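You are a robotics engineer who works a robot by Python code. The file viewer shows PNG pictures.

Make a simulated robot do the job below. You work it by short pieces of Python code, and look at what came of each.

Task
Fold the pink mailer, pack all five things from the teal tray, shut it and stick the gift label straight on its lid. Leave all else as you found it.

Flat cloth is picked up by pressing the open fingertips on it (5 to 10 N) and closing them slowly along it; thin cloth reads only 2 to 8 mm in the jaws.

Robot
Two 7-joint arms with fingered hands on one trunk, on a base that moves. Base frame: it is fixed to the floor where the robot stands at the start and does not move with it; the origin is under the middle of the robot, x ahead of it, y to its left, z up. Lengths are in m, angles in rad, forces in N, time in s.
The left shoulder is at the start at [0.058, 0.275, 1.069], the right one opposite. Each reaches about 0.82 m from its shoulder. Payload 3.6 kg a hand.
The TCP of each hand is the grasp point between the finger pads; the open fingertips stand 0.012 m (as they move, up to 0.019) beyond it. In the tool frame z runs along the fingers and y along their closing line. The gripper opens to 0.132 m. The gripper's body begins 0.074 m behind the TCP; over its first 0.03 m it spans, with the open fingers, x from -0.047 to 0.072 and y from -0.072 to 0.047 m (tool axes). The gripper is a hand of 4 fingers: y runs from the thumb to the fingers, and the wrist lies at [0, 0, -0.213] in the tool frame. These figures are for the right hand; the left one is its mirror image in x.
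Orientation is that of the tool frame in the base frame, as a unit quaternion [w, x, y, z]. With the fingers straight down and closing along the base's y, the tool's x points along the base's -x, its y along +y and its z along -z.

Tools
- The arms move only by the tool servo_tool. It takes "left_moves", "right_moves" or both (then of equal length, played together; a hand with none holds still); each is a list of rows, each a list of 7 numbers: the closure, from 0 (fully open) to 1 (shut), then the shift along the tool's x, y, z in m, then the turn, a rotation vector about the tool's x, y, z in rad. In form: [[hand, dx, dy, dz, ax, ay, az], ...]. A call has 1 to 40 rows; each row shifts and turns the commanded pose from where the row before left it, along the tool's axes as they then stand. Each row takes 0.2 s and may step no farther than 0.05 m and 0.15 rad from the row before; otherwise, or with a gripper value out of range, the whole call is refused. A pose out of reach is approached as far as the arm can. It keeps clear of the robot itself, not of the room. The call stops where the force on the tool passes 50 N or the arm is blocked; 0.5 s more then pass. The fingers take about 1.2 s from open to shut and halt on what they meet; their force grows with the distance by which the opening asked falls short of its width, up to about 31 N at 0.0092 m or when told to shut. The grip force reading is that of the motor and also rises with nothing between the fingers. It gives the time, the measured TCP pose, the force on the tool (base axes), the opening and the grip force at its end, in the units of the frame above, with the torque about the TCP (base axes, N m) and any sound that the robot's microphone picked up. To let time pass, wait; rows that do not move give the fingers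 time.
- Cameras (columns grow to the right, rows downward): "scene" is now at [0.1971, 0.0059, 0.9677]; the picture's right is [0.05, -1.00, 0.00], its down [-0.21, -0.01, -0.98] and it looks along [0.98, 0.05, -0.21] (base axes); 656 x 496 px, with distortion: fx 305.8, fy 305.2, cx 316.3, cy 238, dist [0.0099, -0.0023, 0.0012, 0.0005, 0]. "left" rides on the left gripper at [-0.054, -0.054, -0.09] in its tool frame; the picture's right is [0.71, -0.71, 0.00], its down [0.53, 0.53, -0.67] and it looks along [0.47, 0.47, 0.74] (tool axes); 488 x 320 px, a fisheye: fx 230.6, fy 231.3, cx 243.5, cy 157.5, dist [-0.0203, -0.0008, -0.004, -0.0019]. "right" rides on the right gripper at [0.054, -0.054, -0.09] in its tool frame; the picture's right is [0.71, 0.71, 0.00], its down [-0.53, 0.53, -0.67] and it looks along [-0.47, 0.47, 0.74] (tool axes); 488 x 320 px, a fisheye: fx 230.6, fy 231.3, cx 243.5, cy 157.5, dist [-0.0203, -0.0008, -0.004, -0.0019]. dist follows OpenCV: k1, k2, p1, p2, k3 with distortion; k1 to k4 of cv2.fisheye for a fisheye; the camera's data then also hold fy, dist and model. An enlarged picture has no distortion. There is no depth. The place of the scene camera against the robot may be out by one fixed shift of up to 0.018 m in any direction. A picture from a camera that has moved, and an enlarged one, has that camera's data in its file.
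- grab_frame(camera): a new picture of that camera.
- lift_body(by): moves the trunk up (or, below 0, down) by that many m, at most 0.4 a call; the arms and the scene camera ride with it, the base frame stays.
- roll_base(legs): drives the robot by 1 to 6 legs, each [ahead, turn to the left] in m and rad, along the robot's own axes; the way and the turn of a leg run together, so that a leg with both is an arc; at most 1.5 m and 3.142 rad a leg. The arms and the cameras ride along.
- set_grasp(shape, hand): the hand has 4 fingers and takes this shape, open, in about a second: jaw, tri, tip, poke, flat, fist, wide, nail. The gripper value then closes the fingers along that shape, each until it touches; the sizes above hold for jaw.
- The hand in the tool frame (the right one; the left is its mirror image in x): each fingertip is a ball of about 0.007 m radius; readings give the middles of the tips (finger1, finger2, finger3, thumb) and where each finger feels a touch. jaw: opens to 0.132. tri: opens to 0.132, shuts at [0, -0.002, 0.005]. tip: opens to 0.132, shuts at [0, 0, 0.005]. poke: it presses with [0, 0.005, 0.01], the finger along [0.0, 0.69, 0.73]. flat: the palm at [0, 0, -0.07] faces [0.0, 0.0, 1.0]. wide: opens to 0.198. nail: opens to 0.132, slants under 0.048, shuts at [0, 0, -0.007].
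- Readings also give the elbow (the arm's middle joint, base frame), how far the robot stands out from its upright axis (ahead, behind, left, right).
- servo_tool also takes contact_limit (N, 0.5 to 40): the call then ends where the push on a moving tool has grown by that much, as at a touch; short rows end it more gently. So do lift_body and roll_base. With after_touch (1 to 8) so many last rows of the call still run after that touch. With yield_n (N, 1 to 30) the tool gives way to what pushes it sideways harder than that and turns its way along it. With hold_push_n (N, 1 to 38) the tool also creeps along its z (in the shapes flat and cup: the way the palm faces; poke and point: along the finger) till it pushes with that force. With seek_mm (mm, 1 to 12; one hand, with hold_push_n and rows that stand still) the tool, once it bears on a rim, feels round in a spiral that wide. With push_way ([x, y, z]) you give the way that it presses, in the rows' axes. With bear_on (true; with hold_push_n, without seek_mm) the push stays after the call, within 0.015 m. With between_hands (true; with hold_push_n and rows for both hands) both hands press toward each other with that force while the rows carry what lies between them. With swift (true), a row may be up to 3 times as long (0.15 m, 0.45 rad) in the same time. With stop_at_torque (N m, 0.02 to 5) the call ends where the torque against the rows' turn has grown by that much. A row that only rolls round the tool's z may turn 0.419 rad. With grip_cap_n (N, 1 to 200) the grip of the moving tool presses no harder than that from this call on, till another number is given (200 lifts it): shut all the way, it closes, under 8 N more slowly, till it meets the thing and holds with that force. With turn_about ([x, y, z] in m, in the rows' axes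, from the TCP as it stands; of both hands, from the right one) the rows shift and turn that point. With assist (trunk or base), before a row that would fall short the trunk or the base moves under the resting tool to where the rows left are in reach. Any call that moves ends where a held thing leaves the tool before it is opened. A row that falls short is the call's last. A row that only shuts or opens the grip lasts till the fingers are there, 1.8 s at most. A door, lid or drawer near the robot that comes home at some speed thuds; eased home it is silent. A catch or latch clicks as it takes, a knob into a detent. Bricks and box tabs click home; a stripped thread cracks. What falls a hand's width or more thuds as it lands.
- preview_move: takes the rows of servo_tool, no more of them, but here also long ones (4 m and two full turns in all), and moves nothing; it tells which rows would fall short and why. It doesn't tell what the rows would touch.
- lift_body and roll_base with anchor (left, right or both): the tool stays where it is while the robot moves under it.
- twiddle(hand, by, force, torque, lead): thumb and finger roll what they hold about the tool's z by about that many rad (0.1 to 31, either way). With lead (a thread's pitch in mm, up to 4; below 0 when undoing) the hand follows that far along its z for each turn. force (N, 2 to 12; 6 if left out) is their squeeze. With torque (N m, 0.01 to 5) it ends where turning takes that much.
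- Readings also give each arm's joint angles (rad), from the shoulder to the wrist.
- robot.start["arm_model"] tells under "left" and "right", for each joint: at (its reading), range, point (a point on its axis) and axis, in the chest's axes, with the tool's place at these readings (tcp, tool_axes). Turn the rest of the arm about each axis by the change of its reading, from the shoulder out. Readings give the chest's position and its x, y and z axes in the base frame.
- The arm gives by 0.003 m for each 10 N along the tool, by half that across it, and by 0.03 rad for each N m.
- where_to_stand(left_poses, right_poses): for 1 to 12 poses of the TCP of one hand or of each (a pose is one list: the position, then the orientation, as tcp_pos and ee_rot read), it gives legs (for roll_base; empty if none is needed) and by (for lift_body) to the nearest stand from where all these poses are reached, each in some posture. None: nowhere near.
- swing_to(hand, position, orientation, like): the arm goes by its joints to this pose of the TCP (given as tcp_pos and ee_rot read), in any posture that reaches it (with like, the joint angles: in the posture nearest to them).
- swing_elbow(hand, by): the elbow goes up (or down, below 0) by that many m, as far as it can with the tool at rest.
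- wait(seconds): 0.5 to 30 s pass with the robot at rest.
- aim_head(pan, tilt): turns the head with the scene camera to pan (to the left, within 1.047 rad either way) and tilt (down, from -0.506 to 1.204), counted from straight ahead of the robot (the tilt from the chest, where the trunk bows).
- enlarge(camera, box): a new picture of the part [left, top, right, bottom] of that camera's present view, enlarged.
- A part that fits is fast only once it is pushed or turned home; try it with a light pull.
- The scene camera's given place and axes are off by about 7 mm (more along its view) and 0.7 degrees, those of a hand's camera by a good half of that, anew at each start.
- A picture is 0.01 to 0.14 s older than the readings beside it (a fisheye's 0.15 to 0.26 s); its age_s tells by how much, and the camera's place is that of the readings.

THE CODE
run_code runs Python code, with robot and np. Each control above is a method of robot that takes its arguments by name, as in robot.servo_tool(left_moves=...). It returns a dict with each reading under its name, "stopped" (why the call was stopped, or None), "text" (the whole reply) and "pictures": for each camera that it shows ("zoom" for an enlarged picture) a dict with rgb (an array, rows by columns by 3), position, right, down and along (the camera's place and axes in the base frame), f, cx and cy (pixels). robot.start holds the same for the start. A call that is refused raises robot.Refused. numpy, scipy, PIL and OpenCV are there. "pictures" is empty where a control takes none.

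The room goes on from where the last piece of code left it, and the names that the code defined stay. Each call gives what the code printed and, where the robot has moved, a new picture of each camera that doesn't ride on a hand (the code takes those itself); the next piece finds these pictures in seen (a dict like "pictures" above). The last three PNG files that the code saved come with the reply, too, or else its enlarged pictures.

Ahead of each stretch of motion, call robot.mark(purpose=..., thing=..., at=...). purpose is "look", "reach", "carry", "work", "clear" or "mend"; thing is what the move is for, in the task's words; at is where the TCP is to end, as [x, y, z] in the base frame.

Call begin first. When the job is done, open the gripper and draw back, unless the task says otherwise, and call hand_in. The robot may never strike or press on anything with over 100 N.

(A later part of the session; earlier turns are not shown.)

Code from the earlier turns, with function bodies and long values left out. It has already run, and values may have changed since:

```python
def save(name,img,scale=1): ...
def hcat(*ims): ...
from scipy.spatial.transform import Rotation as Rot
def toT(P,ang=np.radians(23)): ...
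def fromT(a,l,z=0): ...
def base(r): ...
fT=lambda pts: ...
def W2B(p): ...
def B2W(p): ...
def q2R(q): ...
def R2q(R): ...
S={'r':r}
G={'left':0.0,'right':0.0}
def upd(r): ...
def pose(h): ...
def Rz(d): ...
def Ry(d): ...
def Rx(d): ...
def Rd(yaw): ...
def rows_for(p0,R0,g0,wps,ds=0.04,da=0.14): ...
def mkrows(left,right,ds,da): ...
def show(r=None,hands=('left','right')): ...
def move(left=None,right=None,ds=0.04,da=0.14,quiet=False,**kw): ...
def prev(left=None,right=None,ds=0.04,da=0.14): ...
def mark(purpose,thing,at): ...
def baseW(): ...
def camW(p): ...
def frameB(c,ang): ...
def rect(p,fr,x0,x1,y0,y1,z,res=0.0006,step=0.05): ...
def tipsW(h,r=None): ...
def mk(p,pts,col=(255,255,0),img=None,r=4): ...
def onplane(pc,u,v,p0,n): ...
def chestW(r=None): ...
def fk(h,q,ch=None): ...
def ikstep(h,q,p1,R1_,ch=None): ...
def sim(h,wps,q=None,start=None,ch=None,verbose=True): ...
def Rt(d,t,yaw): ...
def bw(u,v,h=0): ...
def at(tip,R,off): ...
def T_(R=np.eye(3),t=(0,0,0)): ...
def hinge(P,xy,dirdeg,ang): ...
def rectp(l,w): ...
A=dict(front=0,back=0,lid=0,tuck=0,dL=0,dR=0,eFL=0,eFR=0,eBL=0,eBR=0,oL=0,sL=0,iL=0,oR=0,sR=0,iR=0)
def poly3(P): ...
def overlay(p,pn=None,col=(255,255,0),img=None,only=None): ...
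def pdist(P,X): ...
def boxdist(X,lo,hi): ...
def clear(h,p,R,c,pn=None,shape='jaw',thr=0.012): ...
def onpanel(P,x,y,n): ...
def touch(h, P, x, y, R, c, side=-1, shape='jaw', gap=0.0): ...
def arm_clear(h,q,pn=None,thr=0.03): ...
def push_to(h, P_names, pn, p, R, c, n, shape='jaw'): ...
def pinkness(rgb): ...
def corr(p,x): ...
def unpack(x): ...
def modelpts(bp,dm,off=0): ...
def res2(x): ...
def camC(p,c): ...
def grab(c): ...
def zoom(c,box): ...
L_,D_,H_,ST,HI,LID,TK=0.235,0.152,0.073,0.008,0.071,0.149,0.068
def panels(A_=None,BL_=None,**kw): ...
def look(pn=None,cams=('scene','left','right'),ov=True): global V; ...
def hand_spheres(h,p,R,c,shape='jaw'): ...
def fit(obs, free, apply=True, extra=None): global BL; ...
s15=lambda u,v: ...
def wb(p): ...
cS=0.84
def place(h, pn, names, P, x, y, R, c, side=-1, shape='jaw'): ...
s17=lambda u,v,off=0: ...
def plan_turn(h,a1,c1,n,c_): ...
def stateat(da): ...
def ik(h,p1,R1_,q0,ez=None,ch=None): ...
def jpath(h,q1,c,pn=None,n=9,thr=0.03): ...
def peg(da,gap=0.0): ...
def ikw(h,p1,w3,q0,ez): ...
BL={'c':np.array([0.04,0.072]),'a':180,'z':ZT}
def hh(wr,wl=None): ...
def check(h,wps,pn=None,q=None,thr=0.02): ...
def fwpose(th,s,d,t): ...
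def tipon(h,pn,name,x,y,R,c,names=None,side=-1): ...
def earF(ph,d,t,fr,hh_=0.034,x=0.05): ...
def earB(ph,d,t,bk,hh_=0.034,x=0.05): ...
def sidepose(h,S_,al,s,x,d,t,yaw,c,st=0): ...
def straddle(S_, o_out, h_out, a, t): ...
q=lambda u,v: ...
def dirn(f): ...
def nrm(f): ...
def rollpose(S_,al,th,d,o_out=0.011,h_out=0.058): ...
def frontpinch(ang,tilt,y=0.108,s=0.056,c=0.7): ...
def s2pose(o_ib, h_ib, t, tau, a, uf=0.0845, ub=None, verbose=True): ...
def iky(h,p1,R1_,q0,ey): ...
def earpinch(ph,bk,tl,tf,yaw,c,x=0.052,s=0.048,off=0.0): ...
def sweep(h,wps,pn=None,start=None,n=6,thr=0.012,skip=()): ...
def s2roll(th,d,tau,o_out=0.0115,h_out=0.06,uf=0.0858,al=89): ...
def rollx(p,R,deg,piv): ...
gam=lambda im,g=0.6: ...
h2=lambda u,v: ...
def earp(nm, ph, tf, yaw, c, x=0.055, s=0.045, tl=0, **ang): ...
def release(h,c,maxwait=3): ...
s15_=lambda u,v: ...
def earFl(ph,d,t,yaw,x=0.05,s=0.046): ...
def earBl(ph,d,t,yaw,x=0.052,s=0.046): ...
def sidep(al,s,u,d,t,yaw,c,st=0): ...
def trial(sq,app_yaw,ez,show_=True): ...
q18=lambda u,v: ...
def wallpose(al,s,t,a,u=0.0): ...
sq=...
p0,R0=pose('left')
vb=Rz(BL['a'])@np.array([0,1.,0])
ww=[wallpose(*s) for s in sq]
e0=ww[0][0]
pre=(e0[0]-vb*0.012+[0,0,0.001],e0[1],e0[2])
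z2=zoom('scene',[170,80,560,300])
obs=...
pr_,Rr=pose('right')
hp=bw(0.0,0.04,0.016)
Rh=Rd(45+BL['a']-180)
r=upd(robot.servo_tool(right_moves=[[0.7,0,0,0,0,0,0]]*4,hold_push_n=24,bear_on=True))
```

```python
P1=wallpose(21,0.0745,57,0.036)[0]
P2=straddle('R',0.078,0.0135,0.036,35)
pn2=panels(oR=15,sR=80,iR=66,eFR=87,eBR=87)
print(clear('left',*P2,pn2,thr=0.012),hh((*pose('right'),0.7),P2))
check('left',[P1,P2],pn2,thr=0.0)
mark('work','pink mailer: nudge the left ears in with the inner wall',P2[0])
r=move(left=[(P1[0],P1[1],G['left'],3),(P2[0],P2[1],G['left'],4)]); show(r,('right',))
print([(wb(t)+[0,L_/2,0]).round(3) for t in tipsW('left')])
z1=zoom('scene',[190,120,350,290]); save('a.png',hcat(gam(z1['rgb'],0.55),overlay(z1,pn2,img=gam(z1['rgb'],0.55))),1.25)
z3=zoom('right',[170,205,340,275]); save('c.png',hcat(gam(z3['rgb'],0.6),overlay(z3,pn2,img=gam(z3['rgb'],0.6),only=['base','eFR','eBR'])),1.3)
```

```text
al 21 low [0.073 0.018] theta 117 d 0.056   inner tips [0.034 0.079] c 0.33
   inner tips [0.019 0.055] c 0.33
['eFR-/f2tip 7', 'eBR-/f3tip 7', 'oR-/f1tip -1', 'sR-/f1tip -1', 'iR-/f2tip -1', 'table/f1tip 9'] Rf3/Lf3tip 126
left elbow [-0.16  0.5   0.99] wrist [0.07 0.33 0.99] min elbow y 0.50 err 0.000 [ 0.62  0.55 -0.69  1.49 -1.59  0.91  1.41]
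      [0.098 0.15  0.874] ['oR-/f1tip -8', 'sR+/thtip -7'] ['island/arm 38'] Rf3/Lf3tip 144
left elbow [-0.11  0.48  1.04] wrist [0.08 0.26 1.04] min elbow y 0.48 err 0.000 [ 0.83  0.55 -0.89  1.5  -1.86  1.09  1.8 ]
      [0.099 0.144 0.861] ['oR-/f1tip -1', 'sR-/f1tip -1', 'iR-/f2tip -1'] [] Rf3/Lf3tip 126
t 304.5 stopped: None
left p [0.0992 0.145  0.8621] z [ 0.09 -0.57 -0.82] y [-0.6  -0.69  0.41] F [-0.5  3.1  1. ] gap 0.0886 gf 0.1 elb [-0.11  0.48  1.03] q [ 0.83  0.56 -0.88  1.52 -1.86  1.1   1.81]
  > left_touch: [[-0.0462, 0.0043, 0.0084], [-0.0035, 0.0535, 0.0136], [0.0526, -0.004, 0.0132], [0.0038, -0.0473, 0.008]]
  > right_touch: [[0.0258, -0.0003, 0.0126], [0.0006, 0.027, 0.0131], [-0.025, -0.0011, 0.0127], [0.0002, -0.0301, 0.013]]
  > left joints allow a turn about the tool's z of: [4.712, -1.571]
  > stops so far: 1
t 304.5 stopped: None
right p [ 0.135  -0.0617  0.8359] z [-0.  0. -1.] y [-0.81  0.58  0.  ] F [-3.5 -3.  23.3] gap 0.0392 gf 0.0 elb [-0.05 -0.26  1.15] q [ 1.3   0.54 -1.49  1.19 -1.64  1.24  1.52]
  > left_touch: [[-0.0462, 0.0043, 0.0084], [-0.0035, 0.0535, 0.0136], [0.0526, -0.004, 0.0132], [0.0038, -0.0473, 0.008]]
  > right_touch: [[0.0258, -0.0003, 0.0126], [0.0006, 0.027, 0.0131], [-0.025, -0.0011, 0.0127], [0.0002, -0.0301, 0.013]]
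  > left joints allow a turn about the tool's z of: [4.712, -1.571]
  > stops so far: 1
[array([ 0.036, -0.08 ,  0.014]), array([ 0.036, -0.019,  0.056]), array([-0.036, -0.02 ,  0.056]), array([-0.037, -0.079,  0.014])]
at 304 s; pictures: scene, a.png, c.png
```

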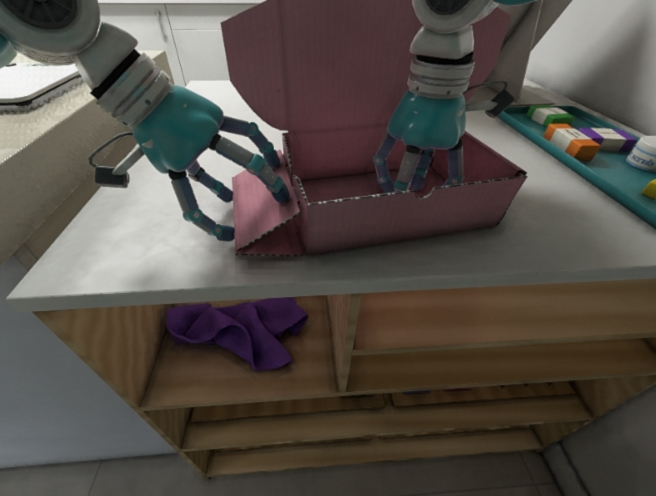

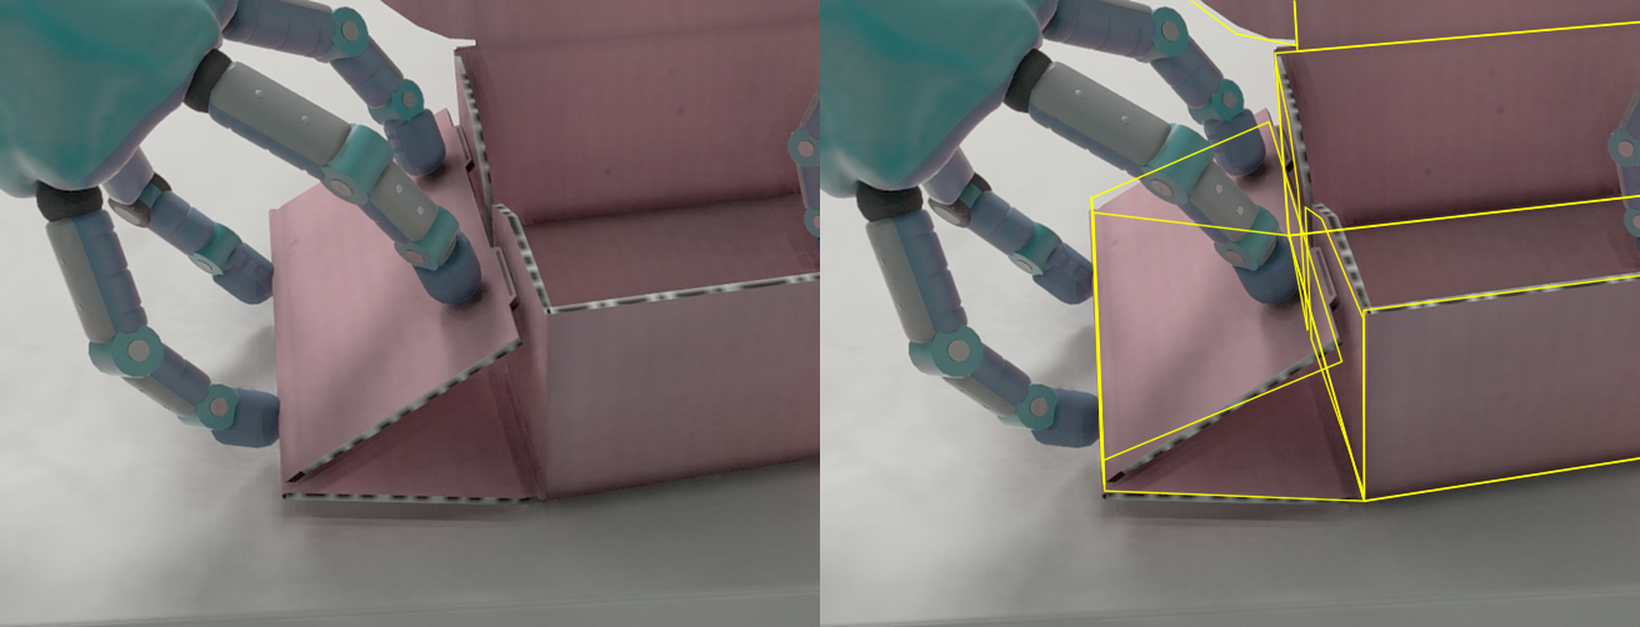

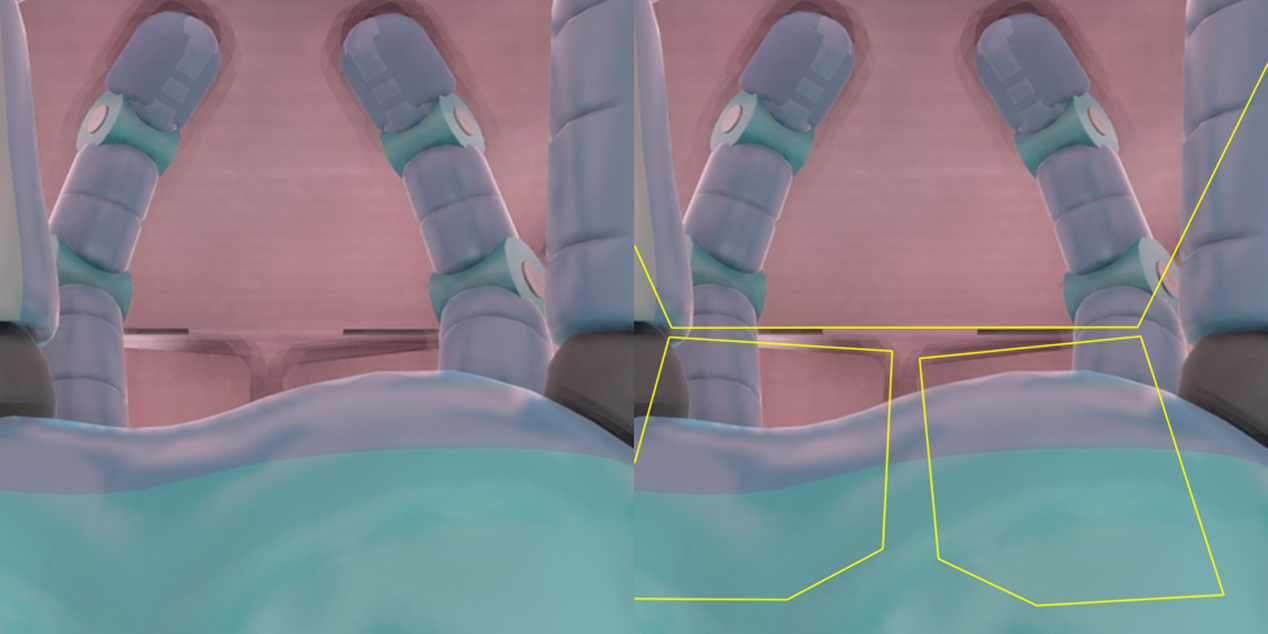

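```python
sq=[(24,0.0745,58,0.036),(35,0.071,59,0.036),(48,0.067,56,0.036)]
ww=[wallpose(*s) for s in sq]
Pb=straddle('R',0.0785,0.0135,0.036,53)
mark('work','pink mailer: raise the left side wall',ww[-1][0][0])
c_=G['left']
r=move(left=[(Pb[0],Pb[1],c_,3)]+[(w[0],w[1],c_,2) for w,_ in ww],contact_limit=7); show(r,('right',))
print([(wb(t)+[0,L_/2,0]).round(3) for t in tipsW('left')])
pn2=ww[-1][1]
z1=zoom('scene',[190,100,350,290]); save('a.png',hcat(gam(z1['rgb'],0.55),overlay(z1,pn2,img=gam(z1['rgb'],0.55))),1.25)
```

```text
al 24 low [0.072 0.022] theta 113 d 0.056   inner tips [0.034 0.083] c 0.33
al 35 low [0.063 0.033] theta 102 d 0.055   inner tips [0.026 0.095] c 0.33
al 48 low [0.052 0.044] theta 94 d 0.054   inner tips [0.011 0.103] c 0.33
   inner tips [0.035 0.071] c 0.33
t 307.2 stopped: None
left p [0.1026 0.1296 0.8987] z [ 0.14 -0.82 -0.56] y [-0.63 -0.51  0.58] F [1.1 2.1 1.2] gap 0.087 gf 0.1 elb [-0.14  0.5   1.01] q [ 0.69  0.56 -0.74  1.54 -1.64  0.91  1.56]
  > left_touch: [[-0.0464, 0.0045, 0.0067], [-0.0036, 0.052, 0.0131], -, [0.0044, -0.0457, 0.0053]]
  > right_touch: [[0.0249, -0.0014, 0.0126], [0.0019, 0.0262, 0.0129], [-0.0276, -0.001, 0.0122], [0.0012, -0.0284, 0.0128]]
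  > left joints allow a turn about the tool's z of: [4.538, -1.396]
  > stops so far: 1
t 307.2 stopped: None
right p [ 0.1348 -0.061   0.8367] z [ 0.    0.01 -1.  ] y [-0.81  0.58  0.  ] F [-3.3 -3.8 23.5] gap 0.0385 gf 0.0 elb [-0.05 -0.26  1.14] q [ 1.3   0.54 -1.49  1.19 -1.64  1.23  1.52]
  > left_touch: [[-0.0464, 0.0045, 0.0067], [-0.0036, 0.052, 0.0131], -, [0.0044, -0.0457, 0.0053]]
  > right_touch: [[0.0249, -0.0014, 0.0126], [0.0019, 0.0262, 0.0129], [-0.0276, -0.001, 0.0122], [0.0012, -0.0284, 0.0128]]
  > left joints allow a turn about the tool's z of: [4.538, -1.396]
  > stops so far: 1
[array([ 0.034, -0.052,  0.044]), array([ 0.035, -0.011,  0.103]), array([-0.036, -0.013,  0.102]), array([-0.037, -0.052,  0.044])]
at 307 s; pictures: scene, a.png
```

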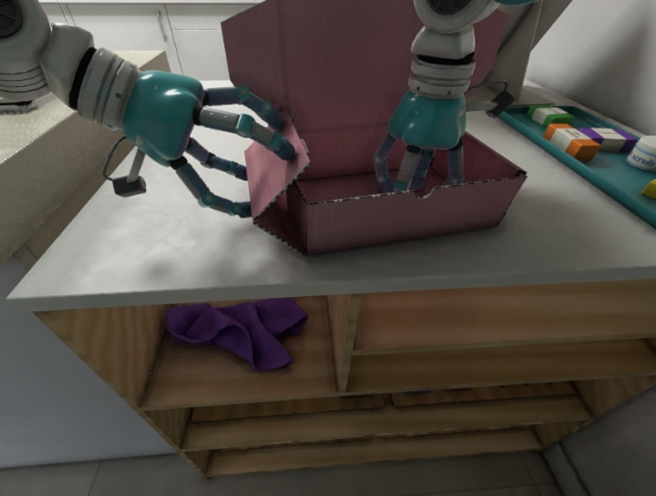

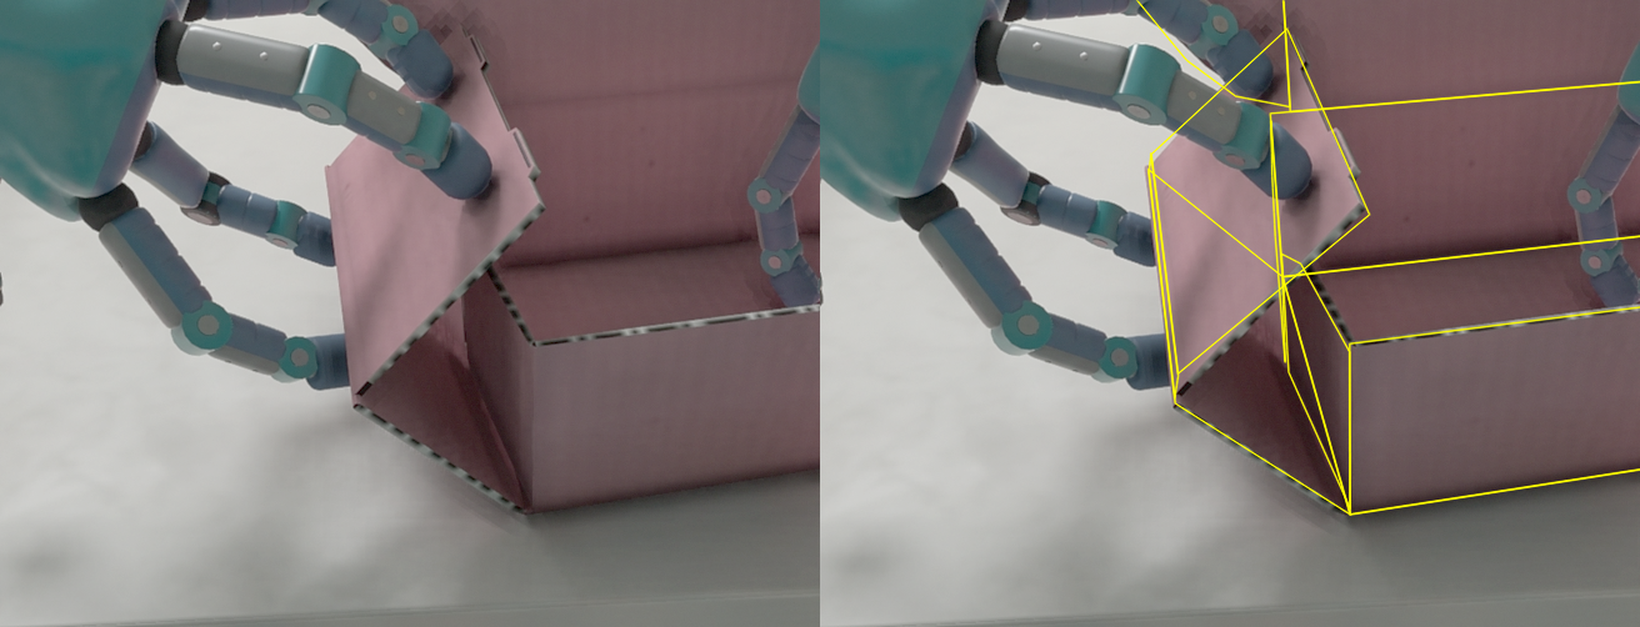

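```python
sq=[(63,0.063,51,0.036),(78,0.060,44,0.036),(89,0.058,34,0.036),(89.5,0.059,22,0.036),(89.5,0.061,12,0.036)]
ww=[wallpose(*s) for s in sq]
qq=None;pv=None
for w,pn in ww:
    qq=sim('left',[w],q=qq,start=pv); pv=w[:2]
    print('    ',w[0].round(3),clear('left',*w,pn,thr=0.015),arm_clear('left',qq,pn),hh((*pose('right'),0.7),w))
mark('work','pink mailer: roll the left inner wall over',ww[-1][0][0])
r=move(left=[(w[0],w[1],c_,2) for w,_ in ww],contact_limit=9); show(r,('right',))
print([(wb(t)+[0,L_/2,0]).round(3) for t in tipsW('left')])
pn2=ww[-1][1]
z1=zoom('scene',[230,100,410,290]); save('a.png',hcat(gam(z1['rgb'],0.55),overlay(z1,pn2,img=gam(z1['rgb'],0.55))),1.25)
```

```text
al 63 low [0.037 0.052] theta 86 d 0.051   inner tips [-0.009  0.108] c 0.33
al 78 low [0.021 0.057] theta 79 d 0.049   inner tips [-0.031  0.107] c 0.33
al 89 low [0.01  0.058] theta 80 d 0.048   inner tips [-0.05   0.098] c 0.33
al 89.5 low [0.01  0.059] theta 93 d 0.051   inner tips [-0.057  0.086] c 0.33
al 89.5 low [0.01  0.061] theta 103 d 0.054   inner tips [-0.061  0.076] c 0.33
left elbow [-0.13  0.48  1.02] wrist [0.08 0.27 1.04] min elbow y 0.48 err 0.000 [ 0.78  0.53 -0.79  1.53 -1.72  0.94  1.68]
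     [0.105 0.111 0.906] ['oR-/f1tip -0', 'sR-/f1 5', 'iR-/f2tip -1'] [] Rbody/Lf3tip 100
left elbow [-0.1   0.46  1.04] wrist [0.08 0.24 1.06] min elbow y 0.46 err 0.000 [ 0.88  0.49 -0.86  1.49 -1.81  1.02  1.82]
     [0.108 0.092 0.908] ['eFR-/f1tip 10', 'eBR-/thtip 10', 'oR-/f1tip -0', 'sR-/f1 8', 'iR-/f2tip -1'] [] Rbody/Lf3tip 79
left elbow [-0.08  0.43  1.06] wrist [0.09 0.19 1.08] min elbow y 0.43 err 0.000 [ 1.01  0.42 -0.94  1.41 -1.87  1.13  1.93]
     [0.11  0.077 0.905] ['eFR-/f1tip 0', 'eBR-/thtip 0', 'oR-/f1tip -1', 'sR-/f1 9', 'iR-/f2tip -1'] [] Rbody/Lf3tip 63
left elbow [-0.06  0.39  1.09] wrist [0.1  0.15 1.1 ] min elbow y 0.39 err 0.000 [ 1.13  0.34 -1.02  1.3  -1.9   1.28  2.01]
     [0.111 0.072 0.9  ] ['eFR-/f1tip -0', 'eBR-/thtip -0', 'oR-/f1tip -1', 'sR+/f1 7', 'iR-/f3tip -1'] [] Rf3/Lf3tip 55
left elbow [-0.05  0.35  1.11] wrist [0.1  0.11 1.1 ] min elbow y 0.35 err 0.000 [ 1.22  0.25 -1.08  1.16 -1.91  1.4   2.02]
     [0.112 0.069 0.896] ['eFR-/f1tip -0', 'eBR-/thtip -0', 'oR-/f1tip -1', 'sR+/f1 5', 'iR-/f3tip -1'] [] Rf3/Lf3tip 50
t 310.7 stopped: None
left p [0.1125 0.0677 0.8971] z [ 0.03 -0.21 -0.98] y [-0.58 -0.8   0.15] F [-0.4  2.6 -0.1] gap 0.088 gf 0.1 elb [-0.05  0.35  1.11] q [ 1.23  0.25 -1.07  1.17 -1.91  1.41  2.03]
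  > left_touch: [[-0.0466, 0.0044, 0.0061], [-0.0046, 0.0524, 0.0125], -, [0.0042, -0.047, 0.0055]]
  > right_touch: [[0.0255, -0.0007, 0.0125], [0.0001, 0.0255, 0.0127], [-0.0262, -0.0007, 0.0128], [0.0002, -0.0279, 0.0126]]
  > left joints allow a turn about the tool's z of: [5.061, -1.047]
  > stops so far: 1
t 310.7 stopped: None
right p [ 0.1353 -0.0611  0.8352] z [-0.  0. -1.] y [-0.81  0.58  0.  ] F [-1.1 -2.4 23.9] gap 0.0403 gf 0.1 elb [-0.05 -0.26  1.15] q [ 1.3   0.54 -1.5   1.19 -1.64  1.23  1.52]
  > left_touch: [[-0.0466, 0.0044, 0.0061], [-0.0046, 0.0524, 0.0125], -, [0.0042, -0.047, 0.0055]]
  > right_touch: [[0.0255, -0.0007, 0.0125], [0.0001, 0.0255, 0.0127], [-0.0262, -0.0007, 0.0128], [0.0002, -0.0279, 0.0126]]
  > left joints allow a turn about the tool's z of: [5.061, -1.047]
  > stops so far: 1
[array([ 0.036, -0.008,  0.061]), array([0.035, 0.064, 0.077]), array([-0.036,  0.061,  0.077]), array([-0.037, -0.008,  0.061])]
at 311 s; pictures: scene, a.png
```

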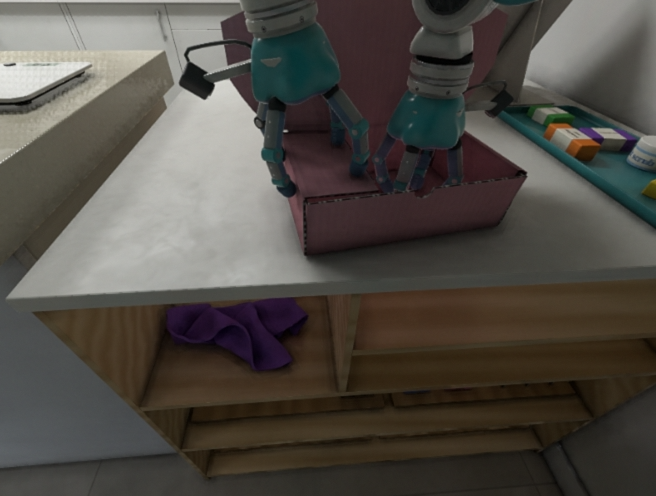

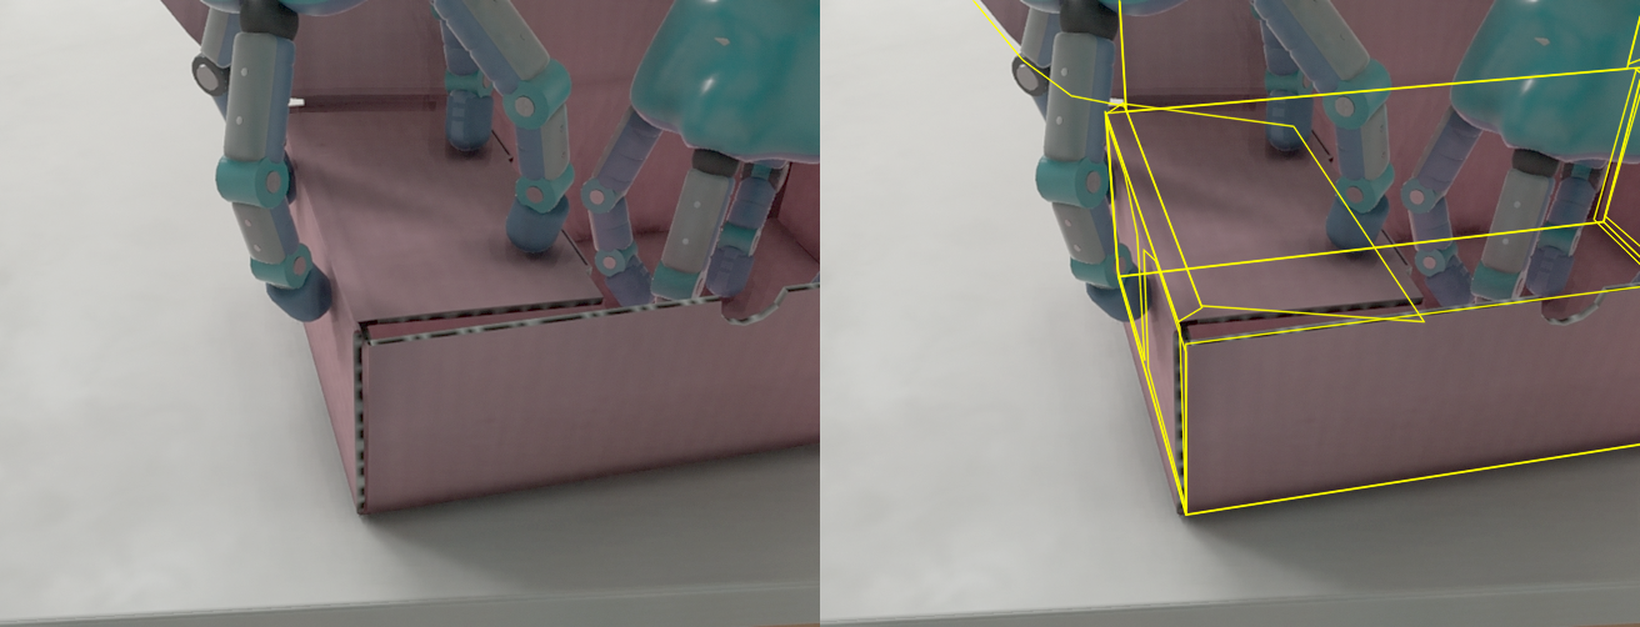

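```python
def pinchpose(S_,o_out,h_out,o_in,h_in):
    v=np.array([o_in-o_out,h_in-h_out]); return straddle(S_,o_out,h_out,np.linalg.norm(v)/2,np.degrees(np.arctan2(v[1],-v[0])))
wl=[pinchpose('R',0.0095,0.057,-0.050,0.061),pinchpose('R',0.009,0.047,-0.037,0.047),pinchpose('R',0.008,0.036,-0.026,0.036),pinchpose('R',0.007,0.026,-0.025,0.027)]
check('left',wl,panels(oR=90,sR=90,iR=70,eFR=90,eBR=90),thr=0.0)
mark('work','pink mailer: roll the left inner wall over',wl[-1][0])
r=move(left=[(*w,3) for w in wl[:3]]+[(*wl[3],2)],grip_cap_n=9); show(r,('right',))
print([(wb(t)+[0,L_/2,0]).round(3) for t in tipsW('left')])
z1=zoom('scene',[230,100,410,290]); save('a.png',gam(z1['rgb'],0.55),1.5)
z3=zoom('right',[170,205,340,275]); save('c.png',gam(z3['rgb'],0.6),1.5)
```

```text
inner tips [-0.05   0.061] c 0.47
   inner tips [-0.037  0.047] c 0.61
   inner tips [-0.026  0.036] c 0.74
   inner tips [-0.025  0.027] c 0.76
left elbow [-0.05  0.33  1.12] wrist [0.11 0.09 1.1 ] min elbow y 0.33 err 0.000 [ 1.28  0.17 -1.13  1.04 -1.91  1.48  2.01]
      [0.111 0.074 0.887] ['eFR-/f1tip -0', 'oR-/f1tip -0'] [] Rbody/Lbody 53
left elbow [-0.06  0.31  1.12] wrist [0.11 0.08 1.09] min elbow y 0.31 err 0.000 [ 1.29  0.13 -1.16  0.97 -1.92  1.51  2.  ]
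      [0.11  0.08  0.875] ['eFR-/f1tip -1', 'eBR-/thtip -0', 'oR-/f1tip -1'] [] Rbody/Lbody 51
left elbow [-0.06  0.32  1.11] wrist [0.11 0.08 1.08] min elbow y 0.32 err 0.000 [ 1.27  0.14 -1.17  0.98 -1.93  1.49  1.99]
      [0.109 0.085 0.864] ['eFR-/f1tip -2', 'eBR-/thtip -2', 'oR-/f1tip -2', 'iR-/f3tip -6'] [] Rbody/Lbody 57
left elbow [-0.06  0.32  1.1 ] wrist [0.11 0.09 1.07] min elbow y 0.32 err 0.000 [ 1.24  0.15 -1.17  0.99 -1.94  1.45  1.99]
      [0.109 0.085 0.854] ['eFR-/f1tip -3', 'eBR-/thtip -2', 'oR-/f1tip -3', 'iR+/f2tip -7'] [] Rbody/Lbody 60
t 313.4 stopped: None
left p [0.1085 0.0835 0.8602] z [ 0.   -0.03 -1.  ] y [-0.59 -0.81  0.02] F [-1.2  3.6 10.6] gap 0.0444 gf 8.8 elb [-0.06  0.33  1.11] q [ 1.25  0.16 -1.17  1.02 -1.94  1.46  1.99]
  > left_touch: [[-0.0191, 0.0039, 0.0029], [-0.0043, 0.0198, 0.0091], [0.0188, -0.0044, 0.0086], [0.0033, -0.0204, 0.0028]]
  > right_touch: [[0.0259, 0.0004, 0.0127], [0.0012, 0.0261, 0.0139], [-0.0256, -0.0003, 0.0131], [0.0011, -0.0297, 0.0129]]
  > left joints allow a turn about the tool's z of: [4.887, -1.047]
  > stops so far: 1
t 313.4 stopped: None
right p [ 0.1353 -0.0611  0.8354] z [ 0.  0. -1.] y [-0.82  0.58  0.  ] F [ 0.1 -2.4 22.1] gap 0.0404 gf 0.1 elb [-0.06 -0.26  1.14] q [ 1.3   0.54 -1.49  1.18 -1.64  1.23  1.52]
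  > left_touch: [[-0.0191, 0.0039, 0.0029], [-0.0043, 0.0198, 0.0091], [0.0188, -0.0044, 0.0086], [0.0033, -0.0204, 0.0028]]
  > right_touch: [[0.0259, 0.0004, 0.0127], [0.0012, 0.0261, 0.0139], [-0.0256, -0.0003, 0.0131], [0.0011, -0.0297, 0.0129]]
  > left joints allow a turn about the tool's z of: [4.887, -1.047]
  > stops so far: 1
[array([ 0.017, -0.007,  0.035]), array([0.017, 0.025, 0.035]), array([-0.014,  0.025,  0.036]), array([-0.016, -0.007,  0.034])]
at 313 s; pictures: scene, a.png, c.png
```

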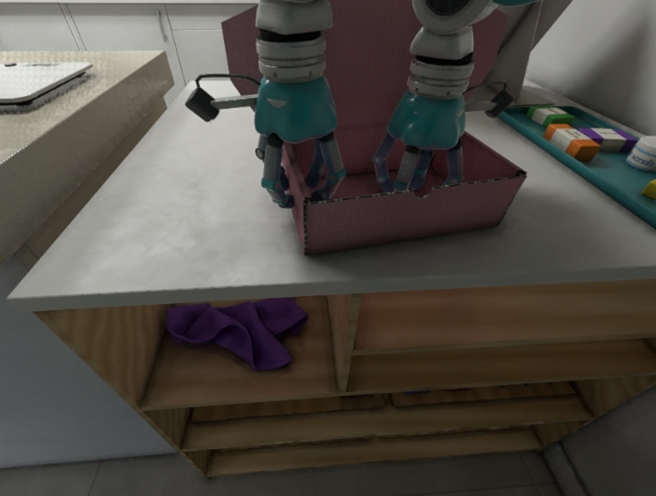

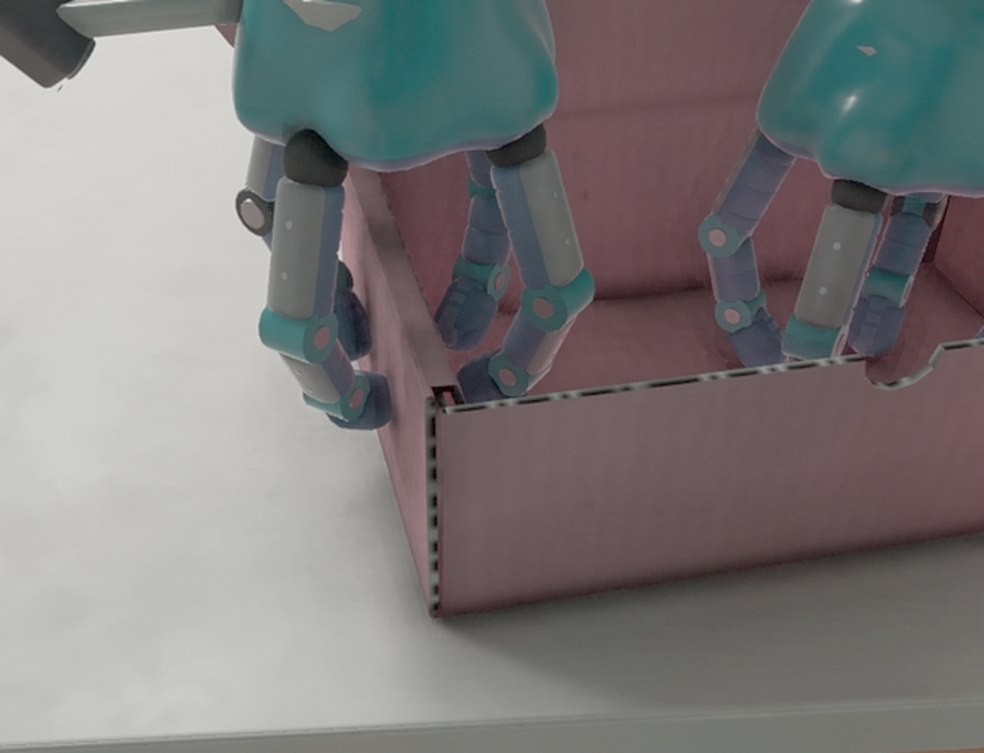

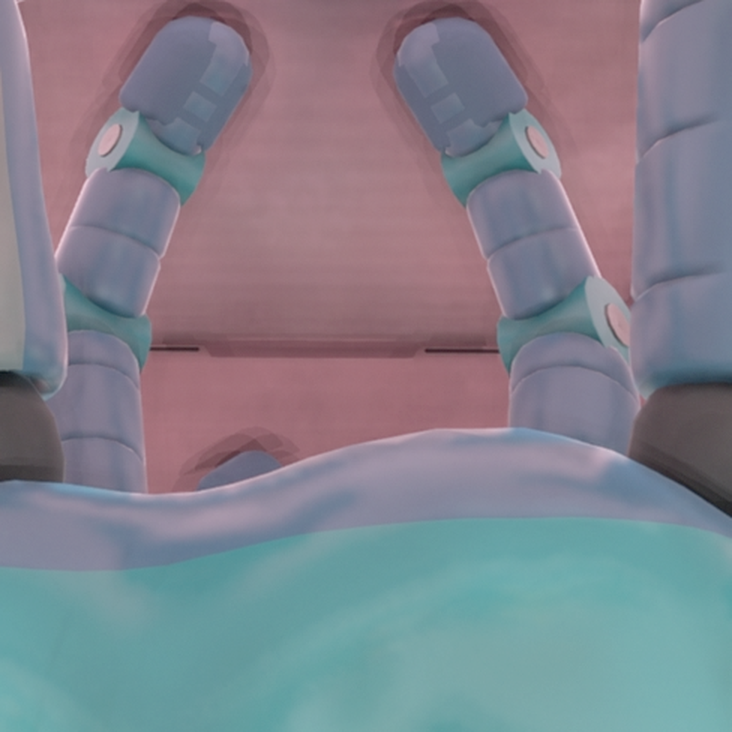

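```python
ub=Rz(BL['a'])@np.array([1.,0,0]); vb=Rz(BL['a'])@np.array([0,1.,0])
def rollb(p,R,deg,piv):   # + : the hand's top goes to the box's left
    Q=Rot.from_rotvec(np.radians(deg)*ub).as_matrix(); return piv+Q@(p-piv),Q@R
p,R=pose('left'); piv=p+R[:,2]*0.002
w1_=rollb(p,R,7,piv); w2_=rollb(p,R,18,piv); print(w2_[1][:,2].round(2))
mark('work','pink mailer: press the left inner wall home',p-vb*0.005)
r=move(left=[(p+[0,0,0.005],R,1.0,1),(w1_[0]-vb*0.002+[0,0,0.005],w1_[1],1.0,3),(w2_[0]-vb*0.005+[0,0,0.005],w2_[1],1.0,4),(w2_[0]-vb*0.005+[0,0,0.005],w2_[1],1.0,2)],grip_cap_n=200); show(r,('right',))
print([(wb(t)+[0,L_/2,0]).round(3) for t in tipsW('left')])
z1=zoom('scene',[230,100,410,290]); save('a.png',gam(z1['rgb'],0.55),1.5)
z3=zoom('right',[200,235,290,265]); save('c.png',gam(z3['rgb'],0.6),1.5)
```

```text
[ 0.05 -0.33 -0.94]
t 315.7 stopped: None
left p [0.1078 0.0904 0.8616] z [ 0.06 -0.3  -0.95] y [-0.6  -0.77  0.21] F [0.4 1.8 8.3] gap 0.0339 gf 31.1 elb [-0.07  0.4   1.08] q [ 1.1   0.34 -1.08  1.28 -1.93  1.27  1.99]
  > left_touch: [[-0.0152, 0.004, 0.0077], [-0.0018, 0.0073, -0.0005], [0.0078, -0.0014, -0.0005], [0.0044, -0.0156, 0.0072]]
  > right_touch: [[0.0249, -0.0005, 0.0127], [0.0016, 0.0257, 0.0132], [-0.0259, -0.0019, 0.0127], -]
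  > left joints allow a turn about the tool's z of: [5.061, -1.396]
  > stops so far: 1
t 315.7 stopped: None
right p [ 0.1353 -0.0611  0.8348] z [ 0.    0.01 -1.  ] y [-0.82  0.58  0.  ] F [-0.1 -1.9 22.6] gap 0.0404 gf 0.0 elb [-0.05 -0.26  1.15] q [ 1.3   0.54 -1.49  1.19 -1.64  1.23  1.52]
  > left_touch: [[-0.0152, 0.004, 0.0077], [-0.0018, 0.0073, -0.0005], [0.0078, -0.0014, -0.0005], [0.0044, -0.0156, 0.0072]]
  > right_touch: [[0.0249, -0.0005, 0.0127], [0.0016, 0.0257, 0.0132], [-0.0259, -0.0019, 0.0127], -]
  > left joints allow a turn about the tool's z of: [5.061, -1.396]
  > stops so far: 1
[array([ 0.013, -0.008,  0.034]), array([0.008, 0.01 , 0.041]), array([-0.006,  0.01 ,  0.041]), array([-0.011, -0.007,  0.035])]
at 316 s; pictures: scene, a.png, c.png
```

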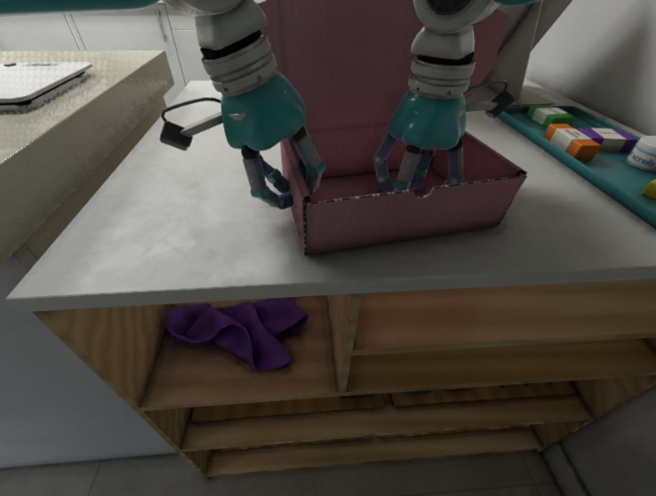

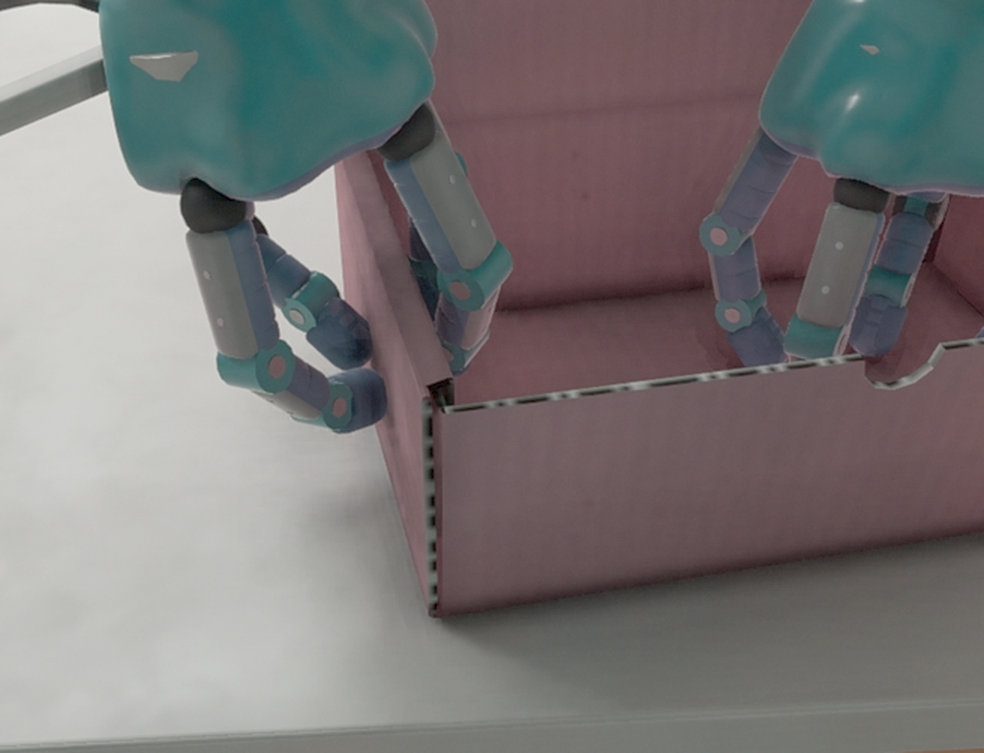

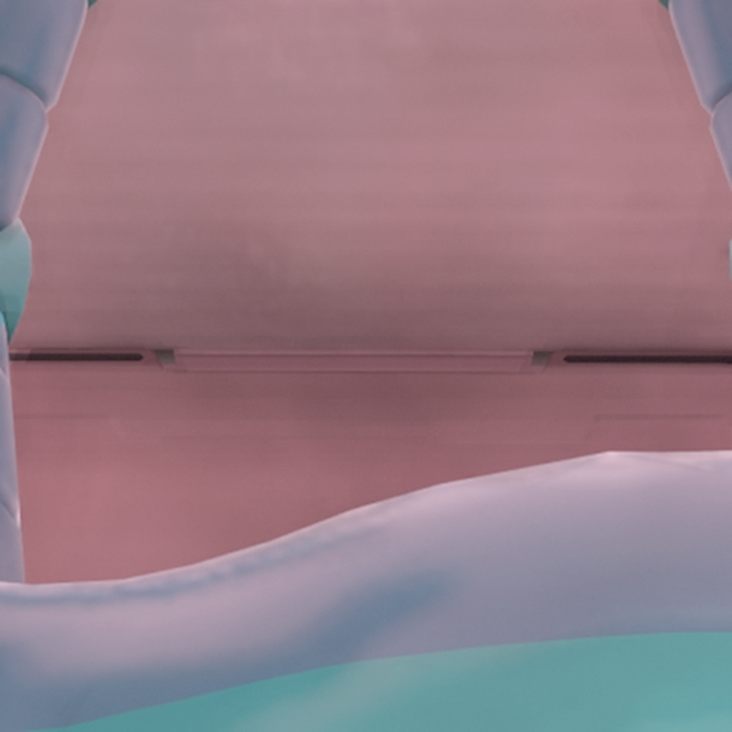

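```python
import inspect
print(S['r']['text'][:3000])
print(G)
z=zoom('right',[200,235,290,265]); save('c.png',z['rgb'],1)
```

```text
time: 315.7
left_tcp_pos: [1.1429, 0.2369, 0.8616]
left_ee_rot: [-0.1, 0.115, 0.981, 0.119]
left_ft_force: [0.3, -1.8, 8.3]
left_mean force: [-0.72, -1.83, 7.47]
left_torque: [-0.67, -0.45, -0.19]
left_finger_gap: 0.0339
left_finger_force: 31.1
left_shape: jaw
left_fingertips: [[-0.0177, 0.0004, 0.001], [-0.0001, 0.0103, 0.0002], [0.0096, 0.0009, 0.0003], [0.0003, -0.016, 0.0004]]
left_touch: [[-0.0152, 0.004, 0.0077], [-0.0018, 0.0073, -0.0005], [0.0078, -0.0014, -0.0005], [0.0044, -0.0156, 0.0072]]
left_joint angles: [1.1, 0.344, -1.079, 1.285, -1.934, 1.269, 1.988]
left_elbow: [1.4218, 0.024, 1.0782]
right_tcp_pos: [1.0584, 0.3657, 0.8348]
right_ee_rot: [0.003, 0.779, 0.627, -0.001]
right_ft_force: [-0.7, 1.8, 22.6]
right_mean force: [-1.07, 1.92, 23.09]
right_still pressing with: 24
right_torque: [0.19, -0.1, 0.0]
right_finger_gap: 0.0404
right_finger_force: 0.0
right_shape: jaw
right_fingertips: [[0.0261, -0.0003, 0.0049], [0.0003, 0.0261, 0.005], [-0.0273, -0.0001, 0.005], [0.0002, -0.0253, 0.0051]]
right_touch: [[0.0249, -0.0005, 0.0127], [0.0016, 0.0257, 0.0132], [-0.0259, -0.0019, 0.0127], -]
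right_joint angles: [1.3, 0.541, -1.494, 1.19, -1.644, 1.23, 1.524]
right_elbow: [1.1537, 0.6215, 1.147]
left joints allow a turn about the tool's z of: [5.061, -1.396]
trunk travel left (down, up): [-0.476, 0.199]
robot x, y, heading: [1.6035, 0.433, -2.75]
stands out: [0.583, 0.26, 0.377, 0.42]
chest position: [1.6029, 0.4294, 1.1989]
chest axes: [[-0.9239, -0.3825, -0.0132], [0.3825, -0.9239, -0.0003], [-0.0121, -0.0053, 0.9999]]
head pan, tilt: [-0.051, 0.721]
stops so far: 1
{'left': 1.0, 'right': 0.7}
at 316 s; pictures: c.png
```

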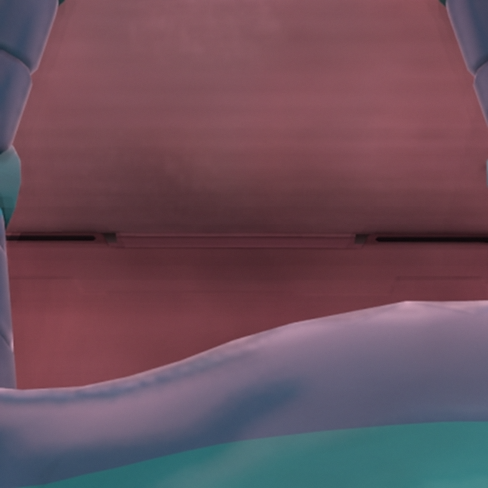

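```python
p,R=pose('left'); print(p,R[:,2], np.degrees(np.arcsin(R[:,2]@vb)))
mark('work','pink mailer left inner wall',p+np.array([0,0,-0.003]))
r=upd(robot.servo_tool(left_moves=[[1.0,0,0,0,0,0,0]]*2,grip_cap_n=14)); show(r,('left',))
p,R=pose('left'); piv=p+R[:,2]*0.002
wps=[]
for k,(dg,dz) in enumerate([(-5,0.001),(-10,0.002),(-15,0.003),(-17,0.003)]):
    pp,RR=rollb(p,R,dg,piv); wps.append((pp-np.array([0,0,dz]),RR,1.0,2))
r=move(left=wps); print(r['text'][:1200])
z=zoom('right',[200,235,290,265]); save('c.png',z['rgb'],1)
```

```text
[0.1078 0.0904 0.8616] [ 0.0552 -0.3021 -0.9517] 17.88391711808888
t 316.6 stopped: None
left p [0.1079 0.0906 0.8619] z [ 0.06 -0.31 -0.95] y [-0.6  -0.77  0.22] F [0.4 3.4 9.8] gap 0.0336 gf 14.5 elb [-0.06  0.39  1.08] q [ 1.1   0.35 -1.08  1.29 -1.93  1.26  1.99]
  > left_touch: [[-0.0159, 0.0046, 0.0084], [-0.0012, 0.009, -0.0022], [0.0083, -0.0018, -0.0014], [0.0046, -0.0152, 0.006]]
  > right_touch: [[0.0241, -0.0011, 0.0127], [0.0011, 0.026, 0.0129], [-0.0259, -0.0007, 0.0127], -]
  > left joints allow a turn about the tool's z of: [5.061, -1.396]
  > stops so far: 1
t 318.7 stopped: None
left p [0.1087 0.0883 0.8606] z [ 0.01 -0.05 -1.  ] y [-0.59 -0.8   0.03] F [-2.3  1.4  9.7] gap 0.0337 gf 14.5 elb [-0.05  0.34  1.11] q [ 1.24  0.19 -1.17  1.06 -1.93  1.45  2.  ]
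  > left_touch: [[-0.0147, 0.0026, 0.0036], [-0.004, 0.0058, 0.0019], [0.0059, -0.004, 0.0006], [0.0039, -0.0138, 0.0011]]
  > right_touch: [[0.0255, -0.0003, 0.0125], [0.0002, 0.0251, 0.0128], [-0.0251, -0.0014, 0.0124], -]
  > left joints allow a turn about the tool's z of: [5.061, -1.047]
  > heard: click, click
  > stops so far: 1
time: 318.7
left_tcp_pos: [1.1412, 0.2385, 0.8606]
left_ee_rot: [-0.015, 0.117, 0.993, 0.018]
left_ft_force: [2.7, -0.4, 9.7]
left_torque: [-0.06, -0.07, -0.01]
left_finger_gap: 0.0337
left_finger_force: 14.5
left_shape: jaw
left_fingertips: [[-0.0168, -0.0005, 0.0015], [0.0, 0.0101, -0.0022], [0.0092, 0.0, -0.0017], [0.0005, -0.017, 0.0019]]
left_touch: [[-0.0147, 0.0026, 0.0036], [-0.004, 0.0058, 0.0019], [0.0059, -0.004, 0.0006], [0.0039, -0.0138, 0.0011]]
left_joint angles: [1.237, 0.192, -1.168, 1.056, -1.93, 1.452, 1.998]
left_elbow: [1.3887, 0.073, 1.1071]
right_tcp_pos: [1.0584, 0.3655, 0.8348]
right_ee_rot: [0.003, 0.78, 0.626, 0.001]
right_ft_force: [-1.1, 2.5, 23.1]
right_still pressing with: 24
right_torque: [0.21, -0.2, 0.01]
right_finger_gap: 0.0406
right_finger_force: 0.0
right_shape: jaw
right_fingertips: [[0.0261, -0.0003, 0.0049], [0.0003, 0.0261, 0.005], [-0.0273, -0.0001, 0.005], [0.0002, -0.0253, 0.0051]]
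right_touch: [[0.0255, -0.0003, 0.0125], [0.0002, 0.0251, 0.0128], [-0.0251, -0.0014, 0.0124], -]
right_joint angles: [1.3, 0.538, -1.492, 1.182, -1.641, 1.234, 1.517]
right_elbow: [1.1562, 0.6201, 1.147]
left joints allow a turn about the tool's z of: [5.061,
at 319 s; pictures: scene, c.png
```

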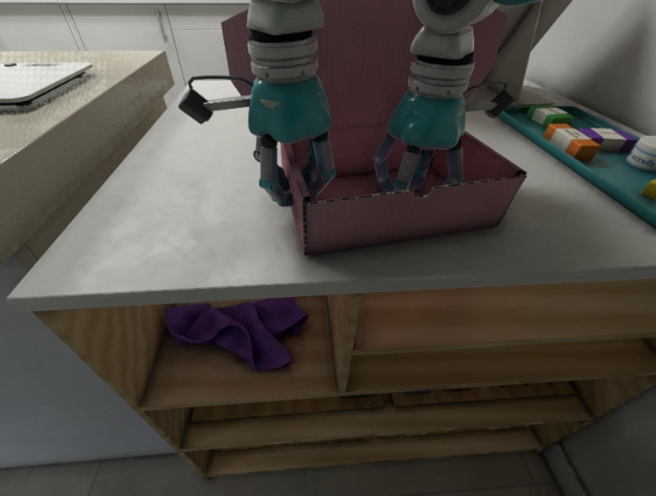

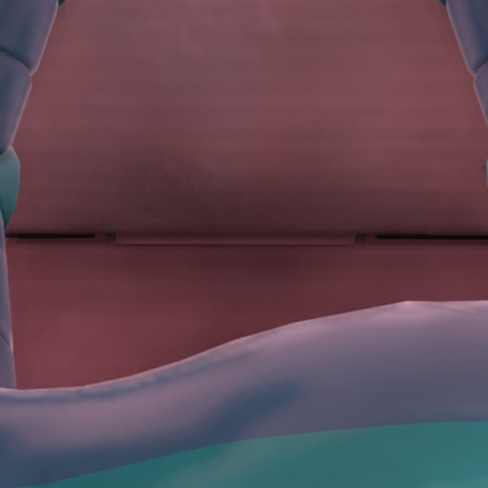

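```python
A.update(oR=90,sR=90,iR=90,eFR=90,eBR=90); print(A)
p,R=pose('left')
mark('clear','pink mailer left wall',p+np.array([0,0,0.10]))
r=release('left',0.62); show(r,('left',))
```

```text
{'front': np.float64(85.7313598571745), 'back': np.float64(87.60608595086619), 'lid': np.float64(0.7188355843821185), 'tuck': 3, 'dL': 0, 'dR': 0, 'eFL': 90, 'eFR': 90, 'eBL': 90, 'eBR': 90, 'oL': 90, 'sL': 90, 'iL': 90, 'oR': 90, 'sR': 90, 'iR': 90}
released left [0.032 0.032 0.031 0.033] want 0.032 gf 0.0 waits 0 None None
t 321.4 stopped: None
left p [0.1079 0.0895 0.8584] z [ 0.01 -0.05 -1.  ] y [-0.59 -0.8   0.03] F [0.1 0.6 0.4] gap 0.0507 gf 0.0 elb [-0.05  0.34  1.11] q [ 1.24  0.19 -1.17  1.06 -1.93  1.45  2.  ]
  > right_touch: [[0.0258, -0.0011, 0.0122], [0.0004, 0.0261, 0.0142], [-0.0257, -0.0017, 0.0133], -]
  > left joints allow a turn about the tool's z of: [5.061, -1.047]
  > stops so far: 1
at 321 s; pictures: scene
```

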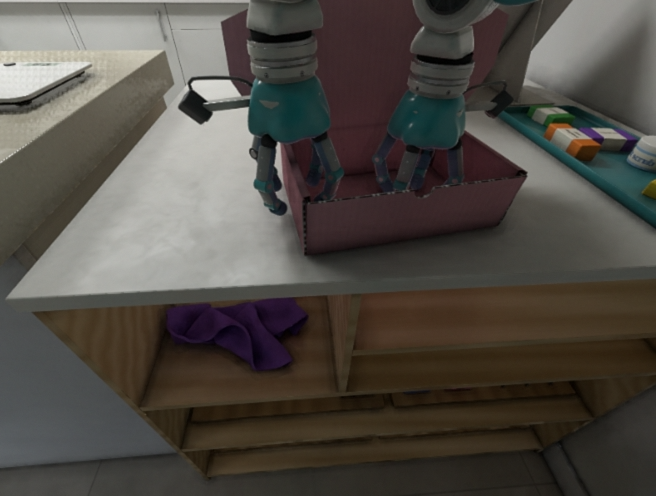

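```python
mark('look','things on the teal tray',pose('right')[0])
r=upd(robot.aim_head(pan=-0.62,tilt=0.48))
sc=grab('scene'); save('a.png',sc['rgb'],1.6); print(sc['position'])
```

```text
[-0.2169  0.023   1.0868]
at 323 s; pictures: scene, a.png
```

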